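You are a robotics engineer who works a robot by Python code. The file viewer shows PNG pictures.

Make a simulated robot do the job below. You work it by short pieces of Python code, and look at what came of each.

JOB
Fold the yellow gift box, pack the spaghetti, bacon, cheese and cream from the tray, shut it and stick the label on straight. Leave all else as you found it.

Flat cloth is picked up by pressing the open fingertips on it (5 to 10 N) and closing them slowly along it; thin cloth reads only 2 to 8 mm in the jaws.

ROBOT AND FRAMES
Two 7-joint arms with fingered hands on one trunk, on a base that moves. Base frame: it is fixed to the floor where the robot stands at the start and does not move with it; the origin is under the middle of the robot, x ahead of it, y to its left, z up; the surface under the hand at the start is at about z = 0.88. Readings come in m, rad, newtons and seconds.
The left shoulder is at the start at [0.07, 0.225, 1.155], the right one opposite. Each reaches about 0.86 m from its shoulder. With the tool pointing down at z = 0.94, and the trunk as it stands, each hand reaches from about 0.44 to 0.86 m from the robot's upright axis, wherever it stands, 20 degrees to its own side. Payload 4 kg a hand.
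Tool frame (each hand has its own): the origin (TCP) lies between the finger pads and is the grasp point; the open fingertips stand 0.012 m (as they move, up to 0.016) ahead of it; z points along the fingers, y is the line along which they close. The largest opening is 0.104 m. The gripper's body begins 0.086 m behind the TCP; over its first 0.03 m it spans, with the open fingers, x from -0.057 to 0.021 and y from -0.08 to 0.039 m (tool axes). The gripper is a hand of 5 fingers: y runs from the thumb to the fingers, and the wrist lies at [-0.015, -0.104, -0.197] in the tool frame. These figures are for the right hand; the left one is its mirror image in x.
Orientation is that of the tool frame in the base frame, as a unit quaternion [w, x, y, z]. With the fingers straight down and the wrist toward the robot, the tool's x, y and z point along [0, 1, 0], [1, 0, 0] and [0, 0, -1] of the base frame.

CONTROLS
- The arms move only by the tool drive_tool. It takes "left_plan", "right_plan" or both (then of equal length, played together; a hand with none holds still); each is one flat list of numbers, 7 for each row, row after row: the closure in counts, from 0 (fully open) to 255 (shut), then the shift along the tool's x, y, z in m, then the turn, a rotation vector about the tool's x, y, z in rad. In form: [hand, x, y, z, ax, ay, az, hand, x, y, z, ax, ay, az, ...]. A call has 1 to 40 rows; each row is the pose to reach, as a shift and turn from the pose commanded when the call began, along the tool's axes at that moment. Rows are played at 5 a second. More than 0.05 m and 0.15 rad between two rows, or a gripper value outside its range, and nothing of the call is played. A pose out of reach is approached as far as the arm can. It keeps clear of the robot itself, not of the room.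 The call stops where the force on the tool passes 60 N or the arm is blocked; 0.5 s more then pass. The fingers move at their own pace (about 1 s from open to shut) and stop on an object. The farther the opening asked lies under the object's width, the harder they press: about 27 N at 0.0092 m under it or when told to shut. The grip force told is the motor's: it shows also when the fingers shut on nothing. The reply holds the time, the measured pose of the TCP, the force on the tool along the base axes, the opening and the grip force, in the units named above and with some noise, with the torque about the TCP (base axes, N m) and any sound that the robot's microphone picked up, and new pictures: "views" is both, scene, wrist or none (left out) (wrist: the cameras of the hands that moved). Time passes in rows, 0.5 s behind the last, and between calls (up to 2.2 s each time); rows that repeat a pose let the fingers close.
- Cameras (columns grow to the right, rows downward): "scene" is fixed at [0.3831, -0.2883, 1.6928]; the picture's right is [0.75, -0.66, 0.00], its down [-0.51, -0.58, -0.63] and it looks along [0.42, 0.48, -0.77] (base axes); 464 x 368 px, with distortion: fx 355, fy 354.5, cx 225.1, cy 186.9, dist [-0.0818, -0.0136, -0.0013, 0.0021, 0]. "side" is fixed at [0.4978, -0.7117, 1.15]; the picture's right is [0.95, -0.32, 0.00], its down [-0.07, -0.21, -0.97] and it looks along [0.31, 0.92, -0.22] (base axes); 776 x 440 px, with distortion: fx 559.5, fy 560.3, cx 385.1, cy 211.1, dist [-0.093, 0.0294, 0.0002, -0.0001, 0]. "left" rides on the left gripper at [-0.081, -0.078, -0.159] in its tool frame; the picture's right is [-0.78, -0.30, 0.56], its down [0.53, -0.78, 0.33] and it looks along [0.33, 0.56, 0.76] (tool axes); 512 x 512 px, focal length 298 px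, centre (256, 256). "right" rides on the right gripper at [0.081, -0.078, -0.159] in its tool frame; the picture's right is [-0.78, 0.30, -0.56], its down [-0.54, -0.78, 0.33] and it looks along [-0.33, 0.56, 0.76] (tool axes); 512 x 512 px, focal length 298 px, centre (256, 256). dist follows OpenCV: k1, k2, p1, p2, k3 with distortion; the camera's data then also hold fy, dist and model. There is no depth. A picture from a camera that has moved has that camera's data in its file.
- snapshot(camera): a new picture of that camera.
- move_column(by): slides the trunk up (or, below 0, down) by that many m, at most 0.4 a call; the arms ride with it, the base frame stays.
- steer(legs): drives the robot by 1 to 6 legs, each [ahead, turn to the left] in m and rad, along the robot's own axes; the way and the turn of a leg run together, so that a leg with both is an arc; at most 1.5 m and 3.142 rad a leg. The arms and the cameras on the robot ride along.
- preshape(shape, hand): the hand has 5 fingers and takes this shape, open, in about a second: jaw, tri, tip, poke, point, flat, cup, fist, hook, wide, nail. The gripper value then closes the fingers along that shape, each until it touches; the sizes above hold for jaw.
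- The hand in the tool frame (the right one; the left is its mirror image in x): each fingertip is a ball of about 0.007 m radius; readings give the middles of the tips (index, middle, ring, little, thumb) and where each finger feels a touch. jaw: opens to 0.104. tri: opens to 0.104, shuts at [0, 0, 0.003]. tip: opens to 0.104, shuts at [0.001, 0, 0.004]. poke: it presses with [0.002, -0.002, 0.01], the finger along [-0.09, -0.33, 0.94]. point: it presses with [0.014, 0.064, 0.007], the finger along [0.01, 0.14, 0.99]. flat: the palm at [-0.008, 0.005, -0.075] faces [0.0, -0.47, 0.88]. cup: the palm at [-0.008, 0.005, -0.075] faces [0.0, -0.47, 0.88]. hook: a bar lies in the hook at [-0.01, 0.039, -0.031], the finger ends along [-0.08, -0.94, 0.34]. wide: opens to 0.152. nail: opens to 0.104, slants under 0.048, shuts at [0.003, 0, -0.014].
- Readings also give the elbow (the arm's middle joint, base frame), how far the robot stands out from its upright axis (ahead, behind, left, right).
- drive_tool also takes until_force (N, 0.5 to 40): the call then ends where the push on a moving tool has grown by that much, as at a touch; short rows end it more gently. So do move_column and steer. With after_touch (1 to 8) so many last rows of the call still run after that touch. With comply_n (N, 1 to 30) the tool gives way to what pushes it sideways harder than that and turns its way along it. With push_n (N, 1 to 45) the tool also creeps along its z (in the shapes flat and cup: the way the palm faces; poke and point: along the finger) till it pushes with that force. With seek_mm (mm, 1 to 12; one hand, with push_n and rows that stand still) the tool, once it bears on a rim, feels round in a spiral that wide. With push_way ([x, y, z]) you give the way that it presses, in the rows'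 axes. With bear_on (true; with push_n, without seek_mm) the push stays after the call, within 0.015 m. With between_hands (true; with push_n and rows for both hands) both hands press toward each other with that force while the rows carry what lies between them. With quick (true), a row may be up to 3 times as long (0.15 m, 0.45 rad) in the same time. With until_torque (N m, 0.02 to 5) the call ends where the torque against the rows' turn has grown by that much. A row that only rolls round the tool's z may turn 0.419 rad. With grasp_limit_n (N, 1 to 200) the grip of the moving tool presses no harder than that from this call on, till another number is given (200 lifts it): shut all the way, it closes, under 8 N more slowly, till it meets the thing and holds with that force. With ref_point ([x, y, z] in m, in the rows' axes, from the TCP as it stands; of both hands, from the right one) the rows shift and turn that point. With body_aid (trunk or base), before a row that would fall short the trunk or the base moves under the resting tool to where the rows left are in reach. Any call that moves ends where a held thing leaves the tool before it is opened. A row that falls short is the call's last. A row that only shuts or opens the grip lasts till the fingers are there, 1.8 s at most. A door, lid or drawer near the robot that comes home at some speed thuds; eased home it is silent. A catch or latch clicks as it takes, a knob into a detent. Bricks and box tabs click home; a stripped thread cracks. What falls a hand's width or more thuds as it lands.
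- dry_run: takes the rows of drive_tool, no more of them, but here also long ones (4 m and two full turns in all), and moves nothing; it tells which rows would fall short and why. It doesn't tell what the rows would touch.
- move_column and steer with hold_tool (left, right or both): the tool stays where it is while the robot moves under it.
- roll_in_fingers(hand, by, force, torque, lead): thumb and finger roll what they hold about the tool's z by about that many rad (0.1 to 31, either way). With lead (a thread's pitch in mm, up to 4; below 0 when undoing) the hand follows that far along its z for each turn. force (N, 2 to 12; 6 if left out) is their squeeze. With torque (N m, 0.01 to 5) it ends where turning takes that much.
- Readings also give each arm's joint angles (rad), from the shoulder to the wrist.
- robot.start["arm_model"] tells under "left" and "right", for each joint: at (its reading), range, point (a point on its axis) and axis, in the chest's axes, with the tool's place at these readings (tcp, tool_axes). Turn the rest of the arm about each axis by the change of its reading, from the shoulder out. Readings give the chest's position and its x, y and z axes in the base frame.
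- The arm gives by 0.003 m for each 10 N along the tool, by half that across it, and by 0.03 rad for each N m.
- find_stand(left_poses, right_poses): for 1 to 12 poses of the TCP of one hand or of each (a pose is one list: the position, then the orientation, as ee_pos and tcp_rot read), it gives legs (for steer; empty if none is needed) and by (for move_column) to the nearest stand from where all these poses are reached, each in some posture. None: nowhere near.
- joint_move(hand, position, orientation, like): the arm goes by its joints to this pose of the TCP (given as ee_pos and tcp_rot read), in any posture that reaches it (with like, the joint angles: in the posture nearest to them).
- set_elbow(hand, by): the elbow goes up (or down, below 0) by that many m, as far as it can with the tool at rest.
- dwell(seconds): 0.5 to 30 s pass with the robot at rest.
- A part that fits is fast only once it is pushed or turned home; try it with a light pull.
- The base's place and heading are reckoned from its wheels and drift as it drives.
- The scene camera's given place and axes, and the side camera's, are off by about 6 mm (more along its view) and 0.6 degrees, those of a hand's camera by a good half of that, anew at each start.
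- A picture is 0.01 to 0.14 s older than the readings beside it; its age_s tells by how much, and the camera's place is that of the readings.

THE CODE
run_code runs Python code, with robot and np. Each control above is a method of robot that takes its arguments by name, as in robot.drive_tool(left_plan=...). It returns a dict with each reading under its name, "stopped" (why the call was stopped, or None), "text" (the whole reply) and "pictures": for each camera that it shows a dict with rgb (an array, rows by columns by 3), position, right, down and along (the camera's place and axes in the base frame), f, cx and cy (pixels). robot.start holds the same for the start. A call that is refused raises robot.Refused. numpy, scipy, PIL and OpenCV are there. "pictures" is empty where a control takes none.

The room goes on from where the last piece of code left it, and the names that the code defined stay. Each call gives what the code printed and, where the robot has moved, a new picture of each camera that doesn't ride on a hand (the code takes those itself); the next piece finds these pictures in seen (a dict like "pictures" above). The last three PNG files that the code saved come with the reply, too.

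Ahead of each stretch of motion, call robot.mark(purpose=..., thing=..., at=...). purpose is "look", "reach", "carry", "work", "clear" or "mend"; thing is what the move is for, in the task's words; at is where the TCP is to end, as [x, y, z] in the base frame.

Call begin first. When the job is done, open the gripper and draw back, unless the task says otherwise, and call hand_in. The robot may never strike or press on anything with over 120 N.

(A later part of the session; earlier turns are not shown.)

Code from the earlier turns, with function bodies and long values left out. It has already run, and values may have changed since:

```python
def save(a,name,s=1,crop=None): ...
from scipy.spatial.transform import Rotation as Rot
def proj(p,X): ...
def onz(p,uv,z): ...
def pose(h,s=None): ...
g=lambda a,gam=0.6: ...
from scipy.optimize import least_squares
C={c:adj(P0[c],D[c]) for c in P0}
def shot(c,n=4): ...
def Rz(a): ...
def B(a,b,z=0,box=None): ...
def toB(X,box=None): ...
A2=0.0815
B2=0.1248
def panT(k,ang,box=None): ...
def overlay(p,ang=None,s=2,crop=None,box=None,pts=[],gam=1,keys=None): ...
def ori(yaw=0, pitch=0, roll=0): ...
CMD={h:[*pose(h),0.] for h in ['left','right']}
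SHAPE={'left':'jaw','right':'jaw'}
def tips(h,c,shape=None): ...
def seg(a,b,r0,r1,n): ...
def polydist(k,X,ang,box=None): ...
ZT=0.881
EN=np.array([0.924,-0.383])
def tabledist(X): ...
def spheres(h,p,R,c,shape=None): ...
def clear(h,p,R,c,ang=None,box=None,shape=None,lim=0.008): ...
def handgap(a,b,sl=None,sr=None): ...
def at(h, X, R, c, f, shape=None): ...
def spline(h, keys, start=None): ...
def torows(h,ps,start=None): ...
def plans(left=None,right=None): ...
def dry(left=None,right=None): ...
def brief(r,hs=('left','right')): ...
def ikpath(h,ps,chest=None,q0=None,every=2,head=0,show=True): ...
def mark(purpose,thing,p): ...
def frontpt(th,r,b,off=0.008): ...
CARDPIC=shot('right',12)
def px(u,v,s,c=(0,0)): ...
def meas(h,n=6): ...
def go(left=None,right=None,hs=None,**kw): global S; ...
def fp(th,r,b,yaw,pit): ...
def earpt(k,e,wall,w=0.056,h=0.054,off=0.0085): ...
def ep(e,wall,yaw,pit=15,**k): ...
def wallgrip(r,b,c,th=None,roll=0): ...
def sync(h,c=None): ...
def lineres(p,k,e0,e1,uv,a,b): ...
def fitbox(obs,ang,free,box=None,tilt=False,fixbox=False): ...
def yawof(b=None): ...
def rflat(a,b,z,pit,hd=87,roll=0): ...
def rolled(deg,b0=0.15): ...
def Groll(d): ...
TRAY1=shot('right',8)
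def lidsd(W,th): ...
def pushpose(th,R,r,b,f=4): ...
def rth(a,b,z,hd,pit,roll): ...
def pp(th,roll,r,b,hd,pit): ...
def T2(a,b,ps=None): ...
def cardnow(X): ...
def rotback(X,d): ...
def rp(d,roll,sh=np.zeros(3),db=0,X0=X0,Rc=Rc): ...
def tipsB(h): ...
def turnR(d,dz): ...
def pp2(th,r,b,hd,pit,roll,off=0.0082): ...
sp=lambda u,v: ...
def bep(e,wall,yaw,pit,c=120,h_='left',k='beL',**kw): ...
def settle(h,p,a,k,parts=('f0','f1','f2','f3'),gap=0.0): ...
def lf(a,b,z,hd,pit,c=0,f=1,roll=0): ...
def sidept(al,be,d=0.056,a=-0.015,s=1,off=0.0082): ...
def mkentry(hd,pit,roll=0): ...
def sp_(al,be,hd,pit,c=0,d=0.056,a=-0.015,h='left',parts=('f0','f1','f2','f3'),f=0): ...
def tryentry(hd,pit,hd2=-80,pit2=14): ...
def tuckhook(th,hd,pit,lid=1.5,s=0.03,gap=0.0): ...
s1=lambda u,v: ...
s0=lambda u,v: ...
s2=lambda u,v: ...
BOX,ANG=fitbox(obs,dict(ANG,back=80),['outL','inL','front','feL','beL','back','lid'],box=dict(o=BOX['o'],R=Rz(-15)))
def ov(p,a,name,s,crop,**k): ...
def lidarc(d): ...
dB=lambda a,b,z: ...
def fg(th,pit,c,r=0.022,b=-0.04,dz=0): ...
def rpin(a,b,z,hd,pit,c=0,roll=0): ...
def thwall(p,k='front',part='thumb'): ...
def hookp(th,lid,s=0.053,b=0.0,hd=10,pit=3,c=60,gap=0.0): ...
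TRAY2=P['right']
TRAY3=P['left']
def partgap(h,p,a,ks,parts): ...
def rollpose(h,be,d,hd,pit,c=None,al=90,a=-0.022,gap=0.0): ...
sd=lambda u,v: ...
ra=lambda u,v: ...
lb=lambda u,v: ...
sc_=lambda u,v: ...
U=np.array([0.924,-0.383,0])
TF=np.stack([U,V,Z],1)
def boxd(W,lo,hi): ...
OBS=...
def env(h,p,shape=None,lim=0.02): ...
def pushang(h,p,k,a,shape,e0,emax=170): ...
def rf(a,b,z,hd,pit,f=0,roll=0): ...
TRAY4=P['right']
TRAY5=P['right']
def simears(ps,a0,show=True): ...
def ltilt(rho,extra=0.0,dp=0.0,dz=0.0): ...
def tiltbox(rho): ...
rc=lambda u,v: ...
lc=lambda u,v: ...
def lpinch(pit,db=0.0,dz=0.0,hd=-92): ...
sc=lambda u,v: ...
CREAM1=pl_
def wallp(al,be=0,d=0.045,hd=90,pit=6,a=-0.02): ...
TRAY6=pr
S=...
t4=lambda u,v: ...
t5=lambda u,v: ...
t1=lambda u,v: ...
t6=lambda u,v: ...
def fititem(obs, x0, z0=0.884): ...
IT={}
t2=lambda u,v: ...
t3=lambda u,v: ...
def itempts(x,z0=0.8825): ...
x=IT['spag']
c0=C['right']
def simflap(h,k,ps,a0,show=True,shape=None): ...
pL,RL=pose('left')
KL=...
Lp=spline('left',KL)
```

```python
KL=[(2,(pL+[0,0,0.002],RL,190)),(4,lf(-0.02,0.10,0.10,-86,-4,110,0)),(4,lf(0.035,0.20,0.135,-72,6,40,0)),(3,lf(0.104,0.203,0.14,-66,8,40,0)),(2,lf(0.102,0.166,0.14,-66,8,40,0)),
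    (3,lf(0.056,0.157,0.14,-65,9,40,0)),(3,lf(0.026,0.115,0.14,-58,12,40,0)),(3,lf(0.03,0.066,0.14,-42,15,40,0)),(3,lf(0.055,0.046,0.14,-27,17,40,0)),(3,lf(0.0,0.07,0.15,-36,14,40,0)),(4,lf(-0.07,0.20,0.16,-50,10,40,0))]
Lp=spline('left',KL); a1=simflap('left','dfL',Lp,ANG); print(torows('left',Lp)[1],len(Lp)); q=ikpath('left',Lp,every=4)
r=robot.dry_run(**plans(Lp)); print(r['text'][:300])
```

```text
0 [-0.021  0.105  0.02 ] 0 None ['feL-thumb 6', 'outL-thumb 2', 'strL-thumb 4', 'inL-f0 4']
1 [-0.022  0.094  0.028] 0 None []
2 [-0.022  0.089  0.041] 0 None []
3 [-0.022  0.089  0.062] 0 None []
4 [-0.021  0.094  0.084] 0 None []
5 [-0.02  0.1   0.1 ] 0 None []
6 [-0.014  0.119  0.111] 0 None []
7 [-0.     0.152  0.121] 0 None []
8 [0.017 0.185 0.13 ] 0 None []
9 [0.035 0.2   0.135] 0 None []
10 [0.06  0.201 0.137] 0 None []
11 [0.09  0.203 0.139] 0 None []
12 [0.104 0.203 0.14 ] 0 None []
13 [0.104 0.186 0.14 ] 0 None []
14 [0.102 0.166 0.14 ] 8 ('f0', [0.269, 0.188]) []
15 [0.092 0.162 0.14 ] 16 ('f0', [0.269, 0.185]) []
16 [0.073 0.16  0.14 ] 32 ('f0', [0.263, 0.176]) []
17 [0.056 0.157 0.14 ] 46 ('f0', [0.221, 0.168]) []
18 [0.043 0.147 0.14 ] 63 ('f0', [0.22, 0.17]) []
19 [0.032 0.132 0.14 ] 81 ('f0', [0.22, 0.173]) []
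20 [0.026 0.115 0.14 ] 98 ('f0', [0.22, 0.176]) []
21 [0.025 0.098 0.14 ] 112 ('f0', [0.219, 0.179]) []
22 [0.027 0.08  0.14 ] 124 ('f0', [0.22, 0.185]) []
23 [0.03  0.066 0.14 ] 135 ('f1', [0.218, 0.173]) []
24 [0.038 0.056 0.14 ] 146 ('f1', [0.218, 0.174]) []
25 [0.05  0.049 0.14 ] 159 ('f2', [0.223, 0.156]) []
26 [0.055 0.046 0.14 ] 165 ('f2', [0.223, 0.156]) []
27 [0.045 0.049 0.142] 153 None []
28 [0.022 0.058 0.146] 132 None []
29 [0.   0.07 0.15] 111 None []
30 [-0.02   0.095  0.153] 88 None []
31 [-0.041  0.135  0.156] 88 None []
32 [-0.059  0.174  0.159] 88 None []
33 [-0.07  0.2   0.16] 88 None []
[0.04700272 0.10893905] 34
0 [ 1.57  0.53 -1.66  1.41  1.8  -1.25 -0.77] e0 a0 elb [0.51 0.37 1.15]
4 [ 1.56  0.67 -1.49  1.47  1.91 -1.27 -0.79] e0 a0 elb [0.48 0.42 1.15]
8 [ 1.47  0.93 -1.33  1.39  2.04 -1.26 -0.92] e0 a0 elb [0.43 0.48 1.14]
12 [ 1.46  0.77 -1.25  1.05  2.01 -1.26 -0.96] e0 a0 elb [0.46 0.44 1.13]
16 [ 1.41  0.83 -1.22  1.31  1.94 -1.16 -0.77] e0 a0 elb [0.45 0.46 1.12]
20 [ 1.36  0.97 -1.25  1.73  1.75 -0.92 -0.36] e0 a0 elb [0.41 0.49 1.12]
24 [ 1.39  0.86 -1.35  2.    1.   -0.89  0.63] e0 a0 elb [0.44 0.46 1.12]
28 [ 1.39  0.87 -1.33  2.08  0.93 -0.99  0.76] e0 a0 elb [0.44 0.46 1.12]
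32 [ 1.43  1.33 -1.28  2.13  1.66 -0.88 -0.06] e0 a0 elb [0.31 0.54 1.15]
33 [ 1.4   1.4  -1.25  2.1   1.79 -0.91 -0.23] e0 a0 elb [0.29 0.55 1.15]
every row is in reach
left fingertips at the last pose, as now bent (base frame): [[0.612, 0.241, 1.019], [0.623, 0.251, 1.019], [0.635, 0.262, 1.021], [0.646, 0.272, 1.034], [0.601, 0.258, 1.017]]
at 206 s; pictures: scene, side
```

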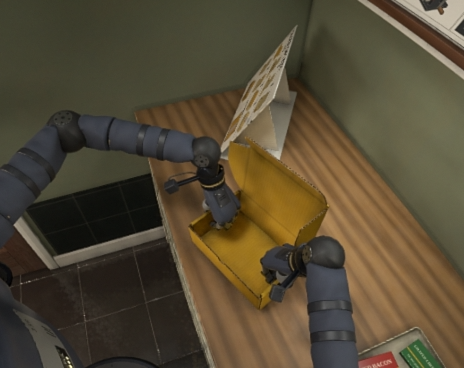

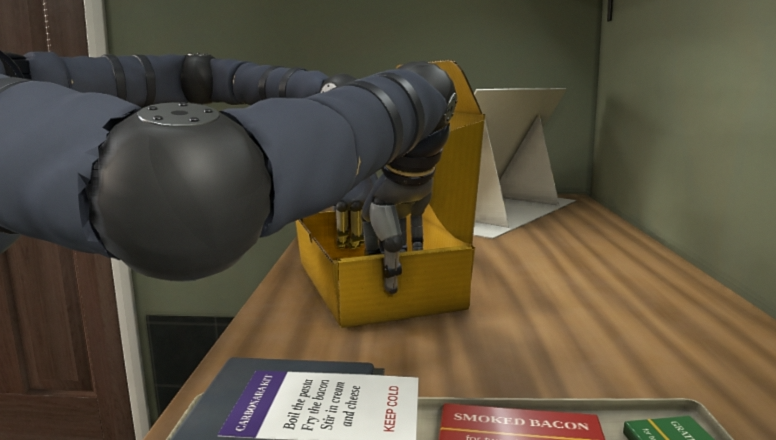

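```python
KL[-2:]=[(3,lf(-0.015,0.066,0.15,-34,14,40,0)),(5,lf(-0.085,0.20,0.16,-50,10,40,0))]
Lp=spline('left',KL); print(torows('left',Lp)[1])
mark('work','gift box left dust flap',Lp[-1][0])
r=go(Lp); sync('left')
ANG.update(dfL=88)
P={c:shot(c,3) for c in ['scene','side','left','right']}
ov(P['scene'],ANG,'b.png',4,(150,110,400,368),gam=0.6)
save(np.hstack([overlay(P['left'],ANG,1.5,gam=0.6),overlay(P['right'],ANG,1.5,gam=0.6)]),'c.png')
```

```text
[0.04065223 0.10893906]
left err mm [-1.8 -1.7  2.4] rad 0.013
time: 213.9
left_ee_pos: [0.5959, 0.2473, 1.0207]
left_ft_force: [0.3, 0.7, 0.7]
left_finger_gap: 0.1284
left_grasp_force: 0.0
left_joint angles: [1.756, 1.454, -1.621, 2.171, 1.808, -0.859, -0.204]
right_ee_pos: [0.6995, -0.1247, 0.9232]
right_ft_force: [-1.9, -1.7, 20.3]
right_finger_gap: 0.0128
right_grasp_force: 27.4
right_touch: [[0.0048, 0.0042, 0.0013], [-0.0121, 0.0051, 0.0028], [-0.0269, 0.0058, 0.0007], -, [0.0, -0.0055, -0.0005]]
right_joint angles: [1.333, 0.621, -1.265, 1.492, 1.658, -1.381, -0.745]
left joints allow a turn about the tool's z of: [3.142, -2.618]
robot x, y, heading: [0.1511, 0.0011, -0.002]
chest position: [0.1453, 0.0003, 1.1543]
at 214 s; pictures: scene, side, b.png, c.png
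```

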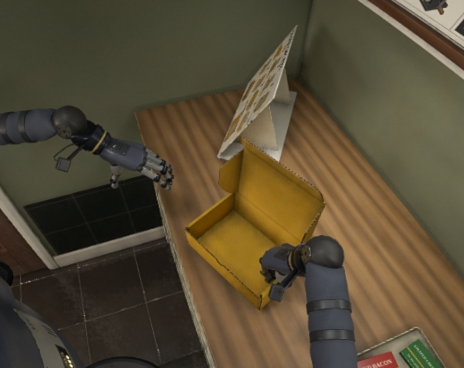

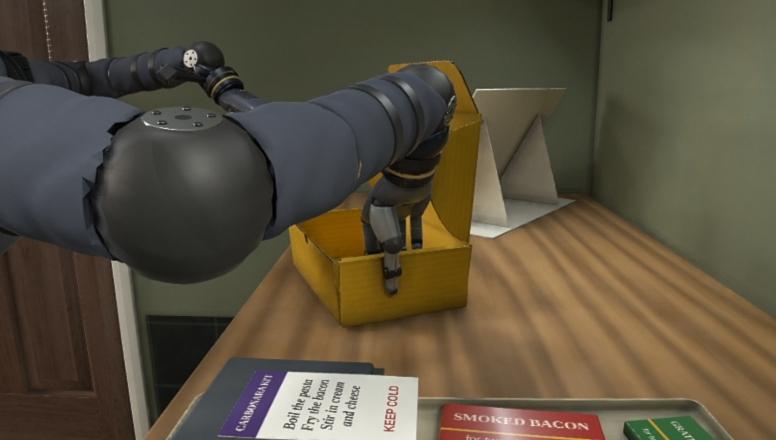

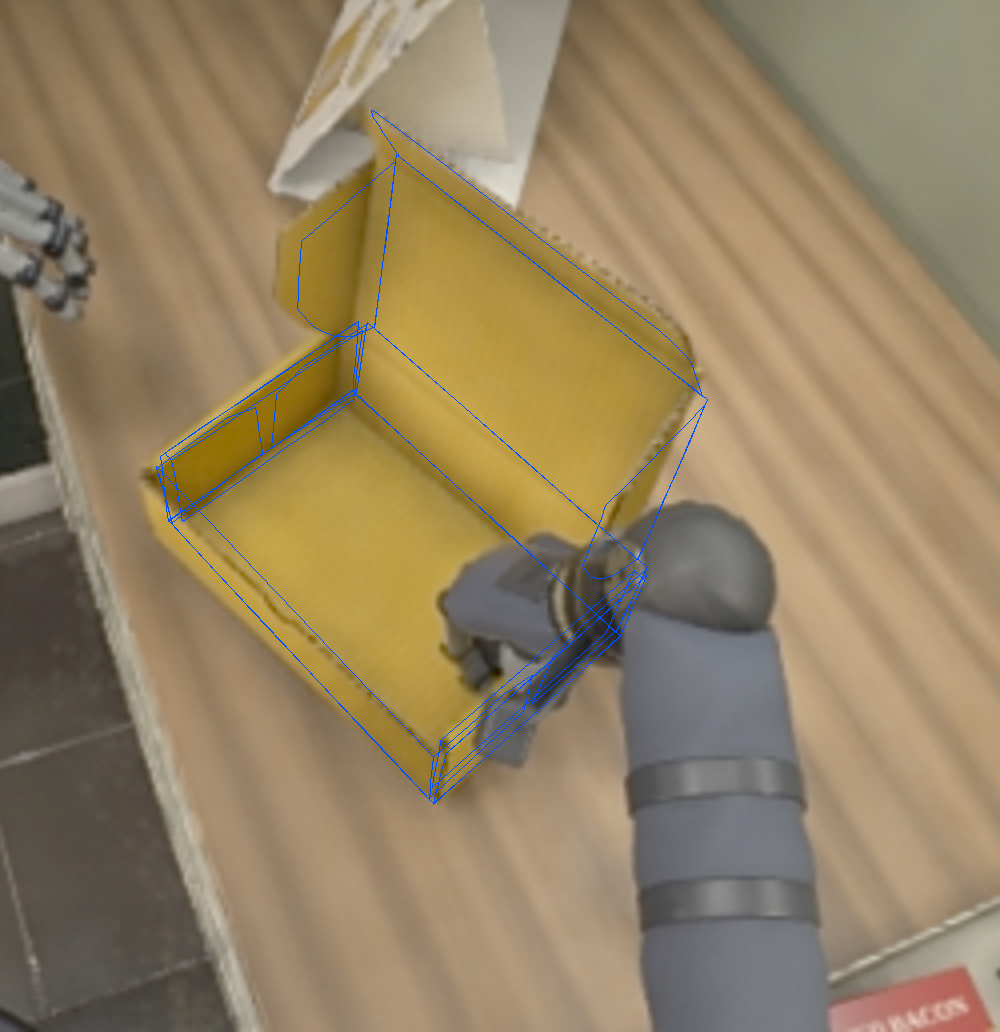

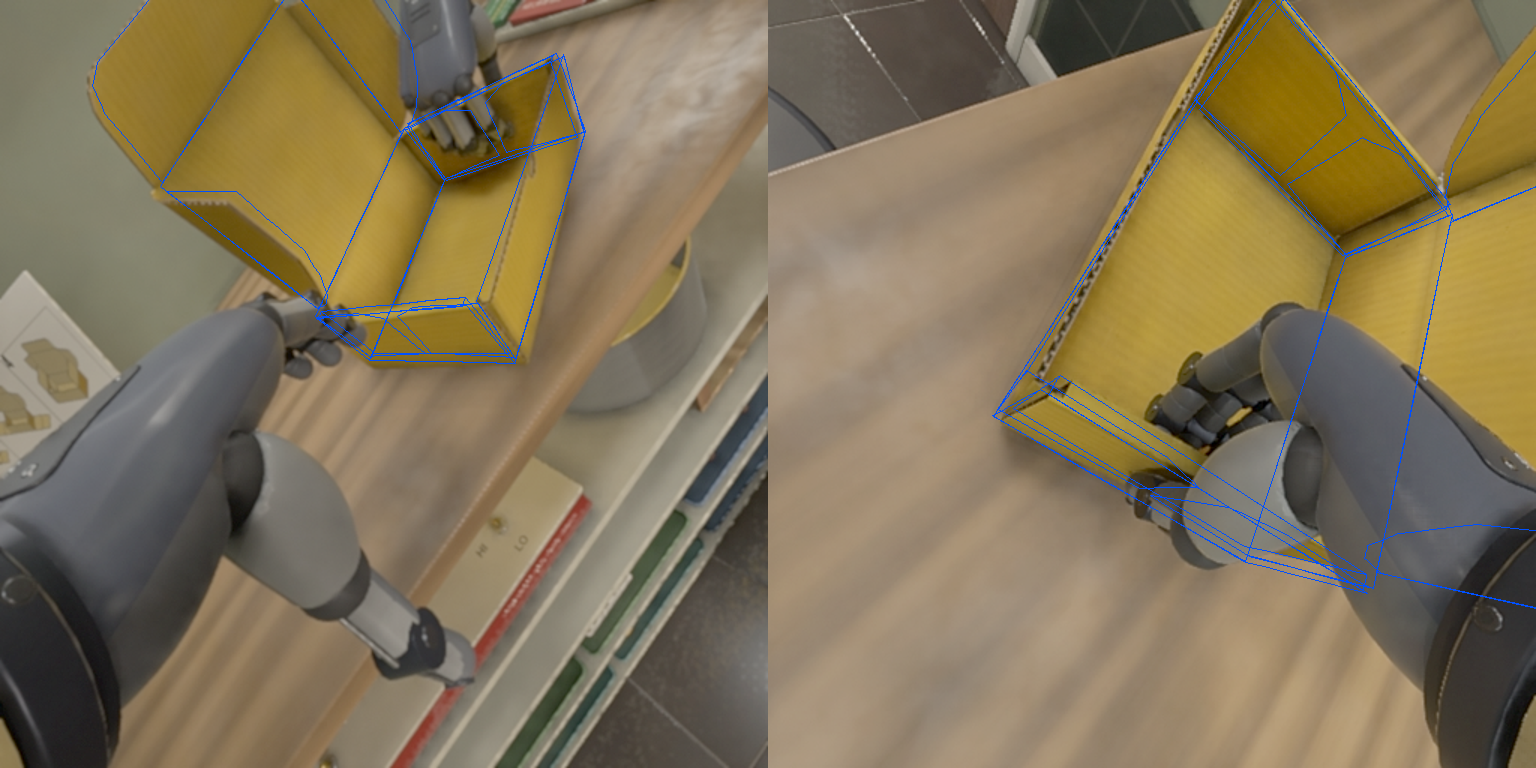

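```python
pc,pl_,ps=P['scene'],P['left'],P['side']
obs=[(pc,'base',(-0.0815,0.1248),sc(153,533)),(pc,'base',(-0.0815,-0.1248),sc(440,805)),(pc,'front',(-0.1585,0.1212),sc(140,478)),(pc,'lid',(0.3155,-0.114),sc(703,385)),(pc,'lid',(0.3155,0.114),sc(376,158)),(pc,'dfL',(0.2865,0.183),sc(277,236)),(pc,'dfR',(0.2865,-0.183),sc(608,500)),
(pl_,'base',(-0.0815,0.1248),lc(527,363)),(pl_,'base',(-0.0815,-0.1248),lc(586,133)),(pl_,'front',(-0.1585,0.1212),lc(489,303)),(pl_,'front',(-0.1585,-0.1212),lc(562,56)),(pl_,'dfL',(0.2865,0.183),lc(232,203)),(pl_,'lid',(0.3155,0.114),lc(155,192)),(pl_,'tuck',(0.3875,0.093),lc(97,57)),
(ps,'base',(-0.0815,-0.1248),(342,326)),(ps,'base',(0.0815,-0.1248),(467,306))]
bx,an=fitbox(obs,ANG,['front','back','lid','dfL','dfR','tuck'])
ov(pc,an,'b.png',4,(150,110,400,368),gam=0.6,box=bx)
print(clear('right',*pose('right'),255,an,bx,lim=0.01),S['right_touch'])
```

```text
o [0.7144, -0.0038, 0.882] zyx [2.1, 0.0, 0.0] {'front': 84.5, 'back': 87.5, 'lid': -0.4, 'dfL': 79.9, 'dfR': 86.1, 'tuck': 30.7} res [1.1, -1.0, -0.9, -0.9, 1.3, -0.6, -1.7, 1.2, -0.3, -0.6, -0.6, -0.3, -0.3, 0.4, -0.6, -0.6, -1.8, -1.2, 0.5, -2.4, -0.4, -0.6, 0.3, -0.1, 3.4, -1.0, -0.1, 4.4, -1.2, -0.4, -0.9, -0.6]
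['feR-f1 -2', 'beR-f2 -0', 'outR-thumb -4', 'strR-thumb 3', 'inR-f1 -5', 'dfR-palm -9'] [[0.0048, 0.0042, 0.0013], [-0.0121, 0.0051, 0.0028], [-0.0269, 0.0058, 0.0007], None, [0.0, -0.0055, -0.0005]]
at 214 s; pictures: b.png
```

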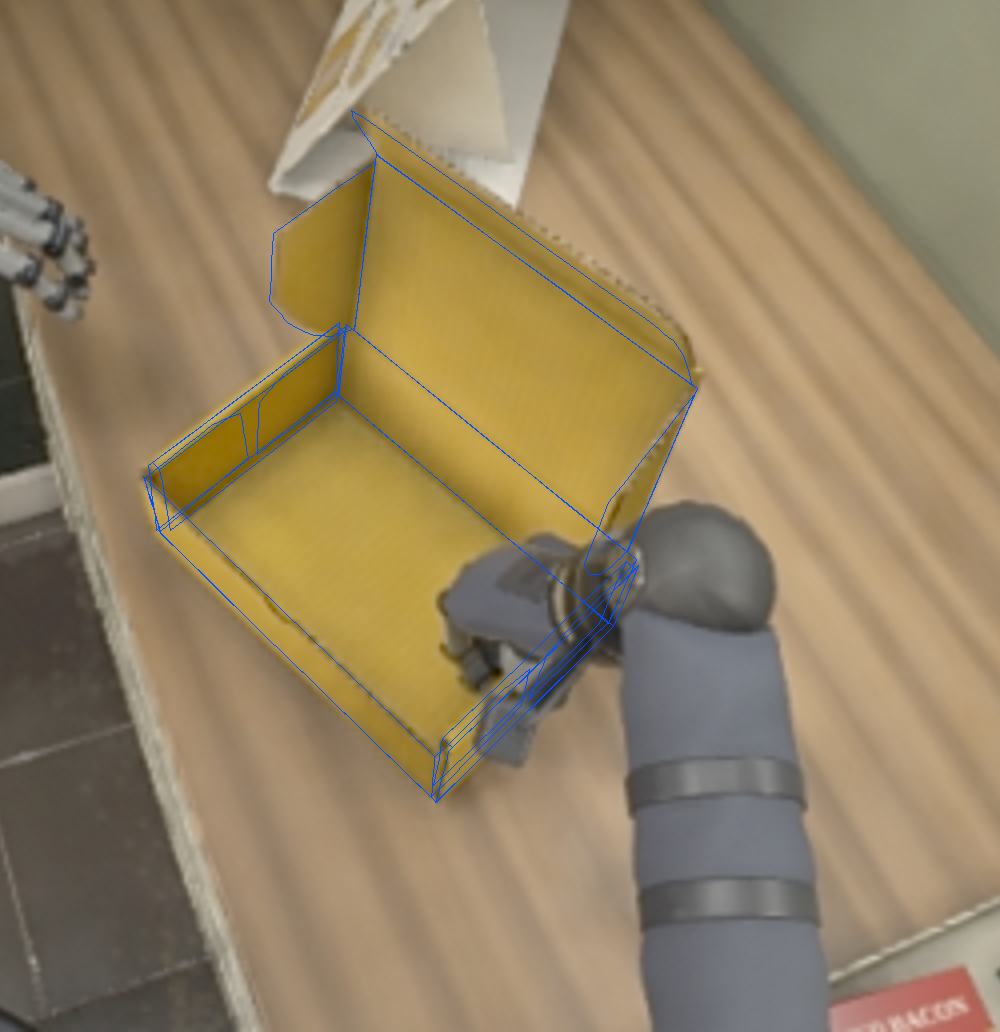

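```python
BOX=bx; YB=float(Rot.from_matrix(BOX['R']).as_euler('ZYX',degrees=True)[0]); ANG.update(an)
OBS['tray']=(np.array([0.55,-0.34,0.88]),np.array([0.97,-0.04,0.883]))
pR,RR=pose('right')
def gp(x,hd,z,c,off=(0,0)):
    R=ori(hd,0); return (np.r_[x[:2],z]+R@[0.004+off[0],off[1],0],R,c)
x=IT['spag']; H1=gp(x,x[2]+90,0.975,0)
K=[(2,(pR+[0,0,0.001],RR,195)),(4,(pR+dB(-0.024,0,0.068),ori(YB+87,-6),130)),(4,(B(-0.045,-0.23,0.14),ori(78,-1),80)),(5,(np.array([0.70,-0.44,1.015]),ori(66,0),30)),(4,H1)]
R1=spline('right',K)
for i,p in enumerate(R1): print(i,np.round(p[0],3),clear('right',*p,ANG,lim=0.008),env('right',p))
print(torows('right',R1)[1]); q=ikpath('right',R1+[gp(x,x[2]+90,0.8975,70)],every=5)
```

```text
0 [ 0.699 -0.127  0.916] ['feR-f1 5', 'beR-f2 6', 'outR-thumb 5', 'inR-f1 1', 'dfR-palm -8'] []
1 [ 0.7   -0.125  0.924] ['dfR-palm -9'] []
2 [ 0.696 -0.125  0.937] ['dfR-palm -10'] []
3 [ 0.688 -0.125  0.957] ['dfR-palm -2'] []
4 [ 0.679 -0.125  0.976] ['dfR-palm 5'] []
5 [ 0.676 -0.126  0.991] [] []
6 [ 0.676 -0.137  1.002] ['dfR-palm 5'] []
7 [ 0.676 -0.164  1.012] ['dfR-f3 5'] []
8 [ 0.677 -0.2    1.019] [] []
9 [ 0.678 -0.235  1.022] [] []
10 [ 0.681 -0.273  1.022] [] []
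11 [ 0.686 -0.318  1.021] [] []
12 [ 0.692 -0.364  1.019] [] []
13 [ 0.697 -0.407  1.017] [] []
14 [ 0.7   -0.44   1.015] [] []
15 [ 0.701 -0.467  1.008] [] []
16 [ 0.701 -0.492  0.996] [] []
17 [ 0.702 -0.511  0.983] [] []
18 [ 0.702 -0.521  0.975] [] []
[0.04678991 0.06685417]
0 [ 1.33  0.62 -1.28  1.48  1.66 -1.37 -0.75] e0 a0 elb [ 0.49 -0.4   1.09]
5 [ 1.41  0.7  -1.2   1.59  1.79 -1.42 -0.68] e0 a0 elb [ 0.48 -0.42  1.12]
10 [ 1.37  1.03 -1.09  1.56  1.92 -1.43 -0.78] e0 a0 elb [ 0.4  -0.5   1.13]
15 [ 1.37  1.12 -1.05  1.07  1.93 -1.58 -1.16] e0 a0 elb [ 0.37 -0.51  1.13]
19 [ 1.18  1.08 -1.05  0.82  1.96 -1.46 -1.42] e0 a0 elb [ 0.38 -0.51  1.1 ]
at 214 s; pictures: none, as the robot has not moved
```

```python
K=[(2,(pR+dB(-0.002,0,0.001),RR,195)),(2,(pR+dB(-0.024,0,0.022),ori(YB+87,-9),160)),(3,(pR+dB(-0.032,-0.004,0.072),ori(YB+86,-5),120)),(4,(B(-0.05,-0.24,0.14),ori(78,-1),75)),(5,(np.array([0.70,-0.44,1.015]),ori(66,0),30)),(4,H1)]
R1=spline('right',K); print(torows('right',R1)[1],[clear('right',*p,ANG,lim=0.006) for p in R1[:10]])
mark('reach','spaghetti',H1[0])
r=go(right=R1,hs=('right',)); sync('right',0)
S=robot.preshape(shape='jaw',hand='right'); SHAPE['right']='jaw'
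P={c:shot(c,4) for c in ['scene','side','left','right']}
ov(P['scene'],ANG,'b.png',4,(150,110,400,368),gam=0.6)
save(overlay(P['right'],None,2,gam=0.7,pts=np.vstack([itempts(v) for v in IT.values()])),'a.png')
save(overlay(P['left'],ANG,2,gam=0.6),'c.png')
```

```text
[0.04398595 0.05753419] [['feR-f1 5', 'beR-f2 6', 'outR-thumb 5', 'inR-f1 1', 'dfR-palm -7'], ['dfR-palm -8'], ['dfR-palm -3'], [], [], [], [], [], [], []]
right err mm [ 1.7  3.5 -2.8] rad 0.006
time: 218.3
right_ee_pos: [0.7034, -0.517, 0.9722]
right_ft_force: [0.5, -0.5, 0.0]
right_finger_gap: 0.1516
right_grasp_force: 0.0
right_joint angles: [1.297, 1.107, -1.002, 0.874, 1.902, -1.585, -1.318]
right joints allow a turn about the tool's z of: [3.84, -0.524]
robot x, y, heading: [0.1511, 0.0011, -0.002]
chest position: [0.1474, 0.0001, 1.1582]
at 219 s; pictures: scene, side, b.png, a.png, c.png
```

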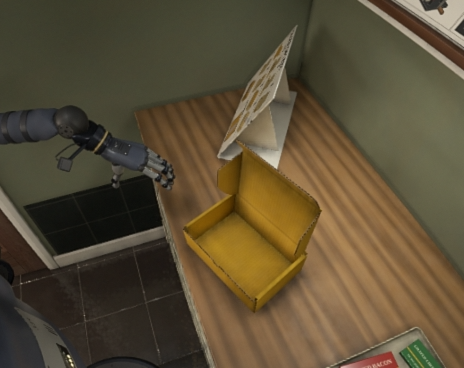

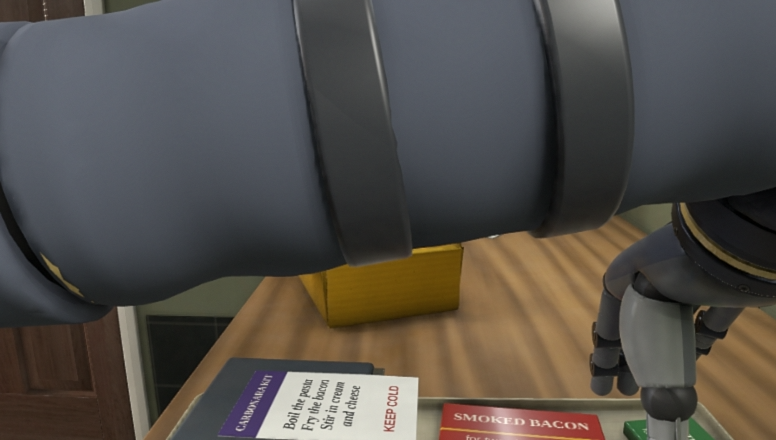

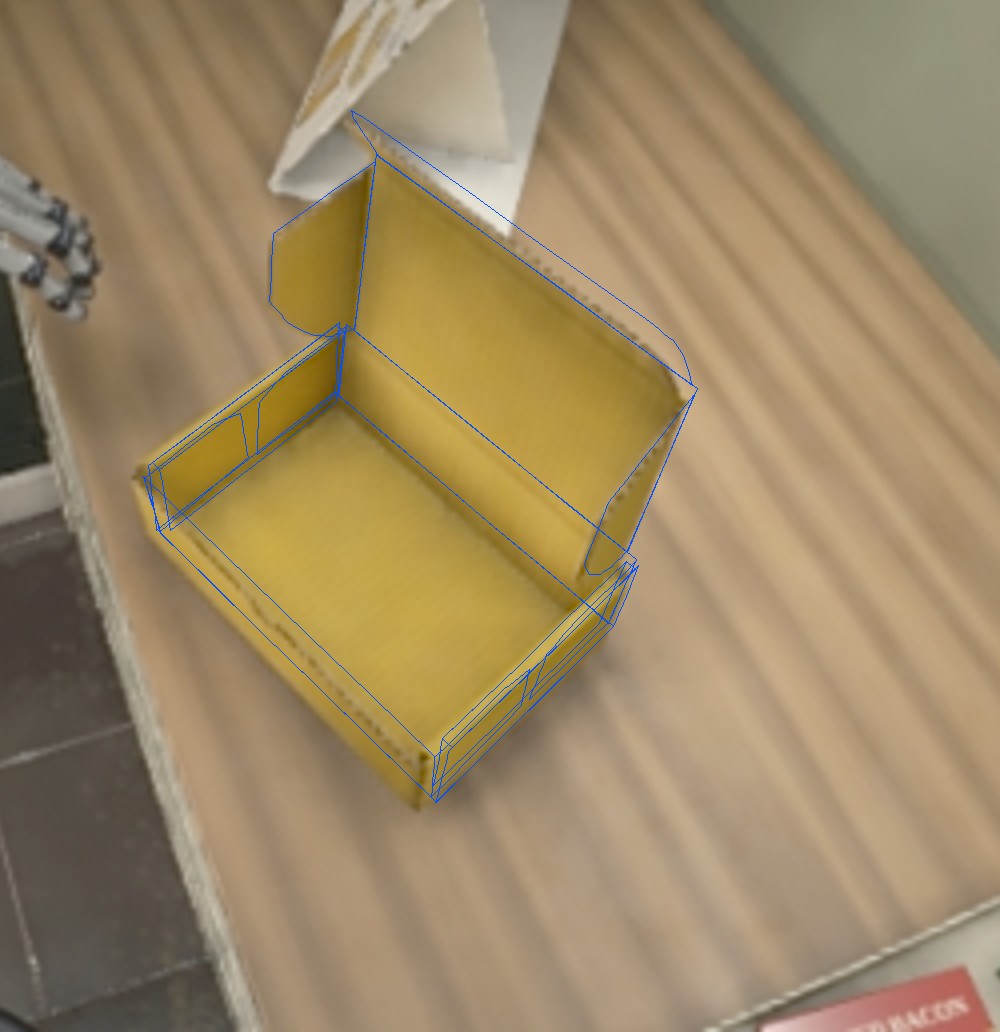

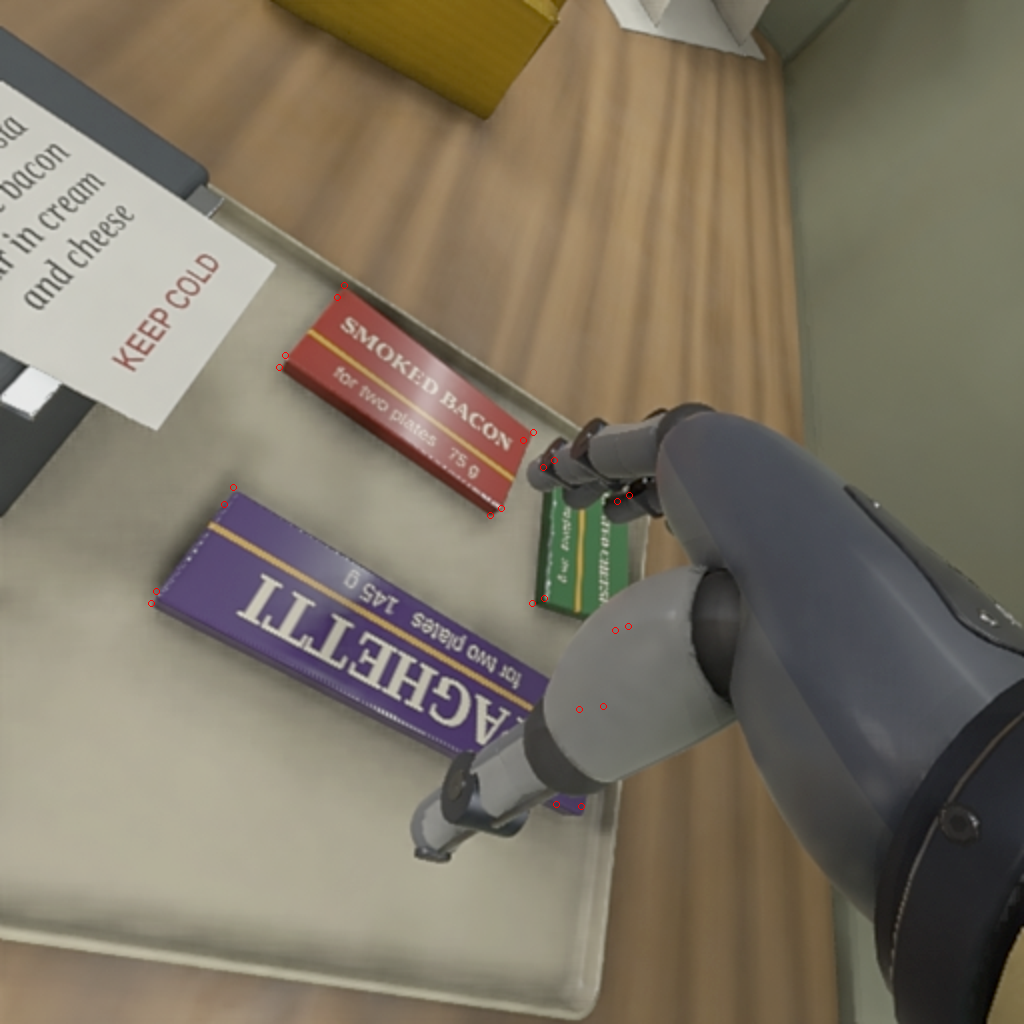

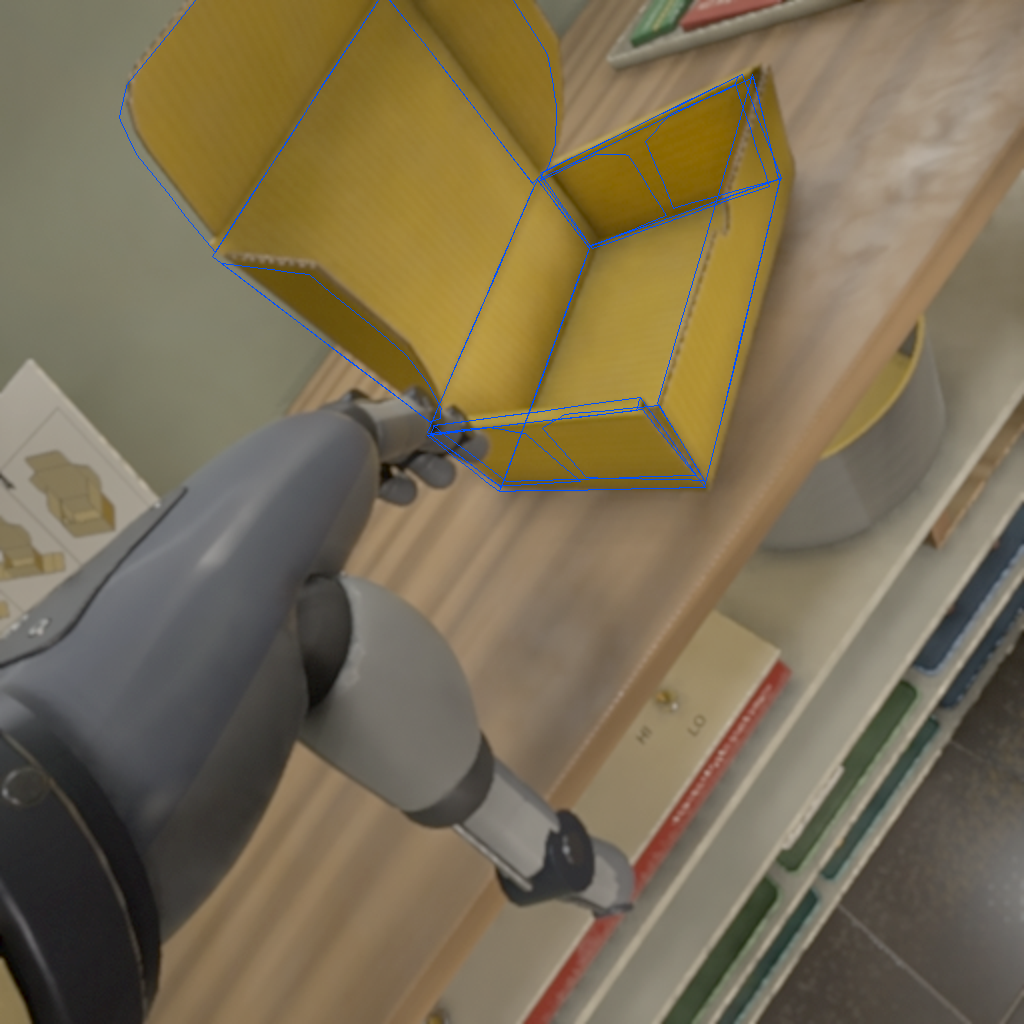

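```python
pc,pl_,ps,pr=P['scene'],P['left'],P['side'],P['right']; l2=lambda u,v:px(u,v,2,(0,0)); TRAY7=pr
obs=[(pc,'base',(-0.0815,0.1248),sc(148,533)),(pc,'base',(-0.0815,-0.1248),sc(420,811)),(pc,'front',(-0.1585,0.1212),sc(133,478)),(pc,'lid',(0.3155,-0.114),sc(686,400)),(pc,'lid',(0.3155,0.114),sc(372,160)),(pc,'dfL',(0.2865,0.183),sc(270,238)),(pc,'dfR',(0.2865,-0.183),sc(601,512)),(pc,'base',(0.0815,-0.1248),sc(607,640)),
(pl_,'base',(-0.0815,0.1248),l2(711,488)),(pl_,'base',(-0.0815,-0.1248),l2(795,170)),(pl_,'front',(-0.1585,0.1212),l2(662,405)),(pl_,'front',(-0.1585,-0.1212),l2(768,66)),(pl_,'dfL',(0.2865,0.183),l2(318,265)),(pl_,'lid',(0.3155,0.114),l2(222,250)),(pl_,'tuck',(0.3875,0.093),l2(130,78)),
(ps,'base',(-0.0815,-0.1248),(330,327)),(ps,'base',(0.0815,-0.1248),(458,309)),(pr,'base',(0.0815,-0.1248),l2(486,120))]
bx,an=fitbox(obs,ANG,['front','back','lid','dfL','dfR','tuck']); BOX=bx; YB=float(Rot.from_matrix(BOX['R']).as_euler('ZYX',degrees=True)[0]); ANG.update(an)
IT['spag']=fititem([(TRAY5,(-1,1,1),t5(337,785)),(TRAY5,(-1,-1,1),t5(46,980)),(TRAY2,(1,1,1),t2(577,408)),(TRAY2,(1,-1,1),t2(639,506)),(pr,(-1,1,1),l2(238,488)),(pr,(-1,-1,1),l2(155,597)),(pr,(1,-1,1),l2(584,812))],IT['spag'],z0=0.883)
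x=IT['spag']
for uv in ((551,680),(470,752),(400,590)): print(np.round(Rz(-x[2])@(onz(pr,l2(*uv),x[5])-np.r_[x[:2],x[5]]),4))
for n in ('front-left','front-right'): X=B(-A2,B2*(1 if 'left' in n else -1)); print(n,(X-[0.55,0.018,0.88])@U)
```

```text
o [0.7059, -0.0049, 0.882] zyx [0.64, 0.0, 0.0] {'front': 85.3, 'back': 87.0, 'lid': -0.4, 'dfL': 81.1, 'dfR': 85.3, 'tuck': 29.1} res [0.5, -0.1, 0.2, 0.6, 1.3, 0.1, 0.9, 1.0, 0.6, 0.4, 0.7, 0.6, -0.7, 0.9, -0.4, 0.2, 0.6, 0.3, 1.0, 1.1, 0.6, -0.2, 0.2, 1.2, -0.6, 0.0, -1.5, -0.4, -0.0, -0.7, 0.7, -0.3, 0.8, -1.4, 0.3, -2.0]
[  0.7071  -0.5232 -28.4059   0.1988   0.0486   0.8976] res [ 0.4  0.4 -0.2  0.8  0.4 -1.   0.5 -0.4 -1.3 -0.4  0.3 -1.9 -0.9  0.1]
[0.0639 0.0229 0.    ]
[ 0.0353 -0.0233  0.    ]
[-0.0222  0.0228  0.    ]
front-left 0.028840317565202514
front-right 0.12701356618133905
at 219 s; pictures: none, as the robot has not moved
```

```python
G1=gp(x,x[2]+90,0.897,75)
R1=spline('right',[(3,(G1[0]+[0,0,0.018],G1[1],65)),(2,G1)])+[(G1[0],G1[1],255)]
mark('reach','spaghetti',G1[0])
r=go(right=R1,hs=('right',),grasp_limit_n=12)
pr=shot('right',3); save(overlay(pr,None,2,gam=0.7,pts=itempts(x)),'a.png'); print(S['right_fingertips'])
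```

```text
right err mm [-4.8 -3.  -1. ] rad 0.006
time: 222.4
right_ee_pos: [0.6988, -0.5243, 0.896]
right_ft_force: [0.3, 0.5, 0.8]
right_finger_gap: 0.0442
right_grasp_force: 12.2
right_touch: [[0.006, 0.0251, 0.0038], [-0.0103, 0.0252, 0.0057], [-0.028, 0.0242, 0.0016], -, [0.001, -0.0257, 0.0022]]
right_joint angles: [1.159, 1.098, -1.044, 0.843, 1.965, -1.45, -1.421]
right joints allow a turn about the tool's z of: [4.014, -0.349]
robot x, y, heading: [0.1511, 0.0011, -0.002]
chest position: [0.1475, 0.0003, 1.1585]
[[0.0055, 0.0292, 0.0041], [-0.0107, 0.0303, 0.0042], [-0.0287, 0.0301, 0.0015], [-0.0421, 0.0251, -0.011], [0.0014, -0.0316, 0.0035]]
at 222 s; pictures: scene, side, a.png
```

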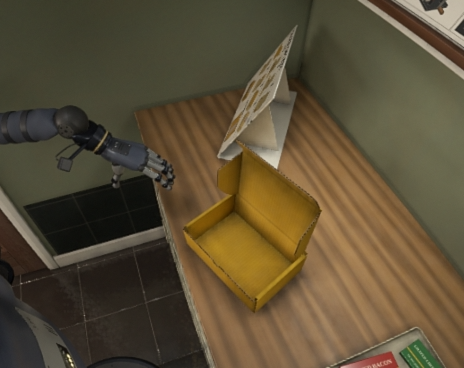

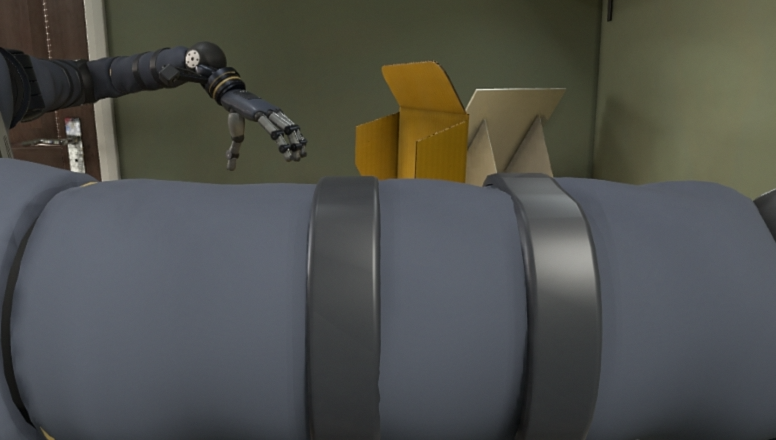

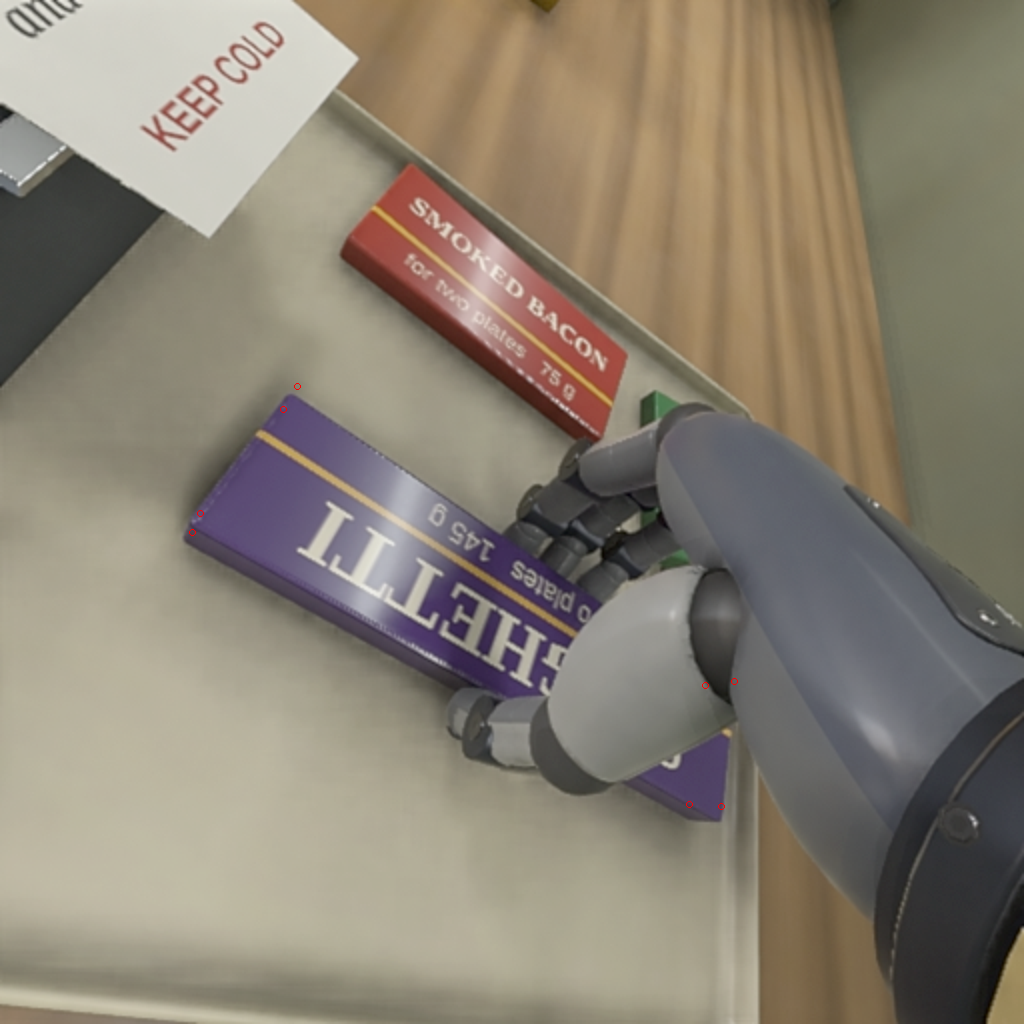

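```python
p0,R0,_=CMD['right']; E0=pose('right')[0]-p0
def inbox(a,b,z,c=255,hd=0): return (B(a,b,0)+[0,0,z-0.882]-np.array([-0.002,-0.001,-0.001]),ori(YB+hd,0),c)
K=[(3,(p0+[0,0.004,0.06],R0,255)),(5,(np.array([0.70,-0.37,1.01]),ori(45,0),255)),(6,(B(-0.04,-0.14,0.135),ori(13,0),255)),(4,inbox(-0.004,0.003,0.995)),(4,inbox(0.008,0.0067,0.915)),(2,inbox(0.008,0.0067,0.8968))]
R1=spline('right',K); print(torows('right',R1)[1])
def packpts(p,L,W,h0,h1,cx=0): return np.array([p[0]+p[1]@[cx+u*L/2,v*W/2,w] for u in np.linspace(-1,1,9) for v in (-1,1) for w in (h0,h1)])
def packclear(p,*a):
    Wp=packpts(p,*a); o=[(k,round(float(polydist(k,Wp,ANG).min())*1000)) for k in ('front','back','lid','tuck','dfL','dfR','inL','inR','outR')]+[(k,round(float(boxd(Wp,*OBS[k]).min())*1000)) for k in ('disp','label')]
    return [v for v in o if v[1]<20]
for i,p in enumerate(R1): print(i,np.round(p[0],3),clear('right',p[0],p[1],135,ANG,lim=0.012),env('right',(p[0],p[1],135),lim=0.012),packclear(p,0.198,0.047,-0.003,0.013,-0.0067))
r=robot.dry_run(**plans(right=R1)); print(r['text'][:100])
```

```text
[0.04827958 0.10410455]
Traceback (most recent call last):
  File "code128", line 10, in <module>
    for i,p in enumerate(R1): print(i,np.round(p[0],3),clear('right',p[0],p[1],135,ANG,lim=0.012),env('right',(p[0],p[1],135),lim=0.012),packclear(p,0.198,0.047,-0.003,0.013,-0.0067))
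                                                       ~~~~~^^^^^^^^^^^^^^^^^^^^^^^^^^^^^^^^^^^^^
  File "code8", line 51, in clear
    d=(tabledist(W) if k=='table' else polydist(k,W,ang or ANG,box))-r; i=d.argmin()
       ~~~~~~~~~^^^
  File "code8", line 44, in tabledist
    s=(X[:,:2]-E0)@EN; z=X[:,2]-ZT
       ~~~~~~~^~~
ValueError: operands could not be broadcast together with shapes (134,2) (3,)
at 222 s; pictures: none, as the robot has not moved
```

```python
E0=np.array([0.55,0.018]); print(EN,ZT)
for i,p in enumerate(R1): print(i,np.round(p[0],3),clear('right',p[0],p[1],135,ANG,lim=0.012),env('right',(p[0],p[1],135),lim=0.012),packclear(p,0.198,0.047,-0.003,0.013,-0.0067))
q=ikpath('right',R1,every=5)
```

```text
[ 0.924 -0.383] 0.881
0 [ 0.704 -0.521  0.913] [] [] []
1 [ 0.704 -0.519  0.937] [] [] []
2 [ 0.704 -0.517  0.957] [] [] []
3 [ 0.703 -0.506  0.971] [] [] []
4 [ 0.703 -0.479  0.985] [] [] [('label', 10)]
5 [ 0.702 -0.444  0.997] [] [] []
6 [ 0.701 -0.406  1.005] [] [] []
7 [ 0.7  -0.37  1.01] [] [] []
8 [ 0.697 -0.336  1.012] [] [] []
9 [ 0.69  -0.299  1.014] [] [] []
10 [ 0.683 -0.261  1.015] [] [] []
11 [ 0.675 -0.222  1.016] [] [] []
12 [ 0.67  -0.183  1.017] [] [] []
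13 [ 0.668 -0.145  1.017] ['dfR-f0 10'] [] []
14 [ 0.672 -0.103  1.015] ['dfR-f2 -6'] [] []
15 [ 0.683 -0.056  1.011] [] [] []
16 [ 0.696 -0.018  1.004] [] [] [('dfR', 14)]
17 [ 0.704 -0.001  0.996] [] [] []
18 [0.708 0.001 0.981] [] [] [('inR', 18)]
19 [0.712 0.002 0.958] [] [] [('inL', 18), ('inR', 18)]
20 [0.715 0.003 0.934] [] [] [('inL', 17), ('inR', 18)]
21 [0.716 0.003 0.916] [] [] [('inL', 17), ('inR', 19)]
22 [0.716 0.003 0.904] ['base-f1 10'] [] [('inL', 17), ('inR', 19)]
23 [0.716 0.003 0.898] ['base-f1 4', 'table-f1 6'] [] [('inL', 17), ('inR', 19)]
0 [ 1.18  1.09 -1.02  0.84  1.94 -1.48 -1.4 ] e0 a0 elb [ 0.38 -0.51  1.1 ]
5 [ 1.25  1.2  -1.    1.28  1.88 -1.39 -0.9 ] e0 a0 elb [ 0.35 -0.53  1.13]
10 [ 1.32  1.14 -1.09  1.93  1.39 -1.22  0.27] e0 a0 elb [ 0.37 -0.52  1.13]
15 [ 1.51  0.53 -1.34  1.94  0.97 -1.59  1.25] e0 a0 elb [ 0.51 -0.38  1.14]
20 [ 1.43  0.33 -1.49  1.72  0.81 -1.5   1.37] e0 a0 elb [ 0.53 -0.31  1.12]
23 [ 1.38  0.33 -1.54  1.7   0.76 -1.44  1.4 ] e0 a0 elb [ 0.53 -0.31  1.1 ]
at 222 s; pictures: none, as the robot has not moved
```

```python
K=[(3,(p0+[0.004,0.002,0.078],R0,255)),(5,(np.array([0.695,-0.37,1.02]),ori(45,0),255)),(6,(B(-0.06,-0.13,0.135),ori(13,0),255)),(2,(B(-0.048,-0.045,0.13),ori(4,0),255)),(3,inbox(-0.008,0.005,0.985)),(3,inbox(0.008,0.0067,0.917)),(2,inbox(0.008,0.0067,0.8968))]
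R1=spline('right',K); print(torows('right',R1)[1])
bad=[(i,clear('right',p[0],p[1],135,ANG,lim=0.012),env('right',(p[0],p[1],135),lim=0.012),[v for v in packclear(p,0.198,0.047,-0.003,0.013,-0.0067) if v[1]<15]) for i,p in enumerate(R1)]
bad=[b for b in bad if b[1] or b[2] or b[3]]; print(bad)
assert all(b[0]>=22 for b in bad)
mark('carry','spaghetti',R1[-1][0])
r=go(right=R1,hs=('right',))
P={c:shot(c,3) for c in ['scene','left','right']}
save(np.hstack([overlay(P['left'],None,1.5,gam=0.6),overlay(P['right'],None,1.5,gam=0.6)]),'c.png')
```

```text
[0.04670688 0.10111992]
[(22, ['base-f1 11'], [], []), (23, ['base-f1 4', 'table-f1 6'], [], [])]
right err mm [-2.1 -3.9 -1. ] rad 0.008
time: 228.4
right_ee_pos: [0.7138, -0.001, 0.8968]
right_ft_force: [-0.2, 0.1, -1.3]
right_finger_gap: 0.0436
right_grasp_force: 12.2
right_touch: [[0.0056, 0.0246, 0.0046], [-0.0109, 0.0233, 0.0039], [-0.0266, 0.0239, -0.0001], -, [0.0004, -0.0257, 0.0025]]
right_joint angles: [1.319, 0.34, -1.459, 1.721, 0.716, -1.489, 1.36]
right joints allow a turn about the tool's z of: [2.094, -2.793]
robot x, y, heading: [0.1511, 0.0011, -0.002]
chest position: [0.1497, -0.0002, 1.1596]
at 228 s; pictures: scene, side, c.png
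```

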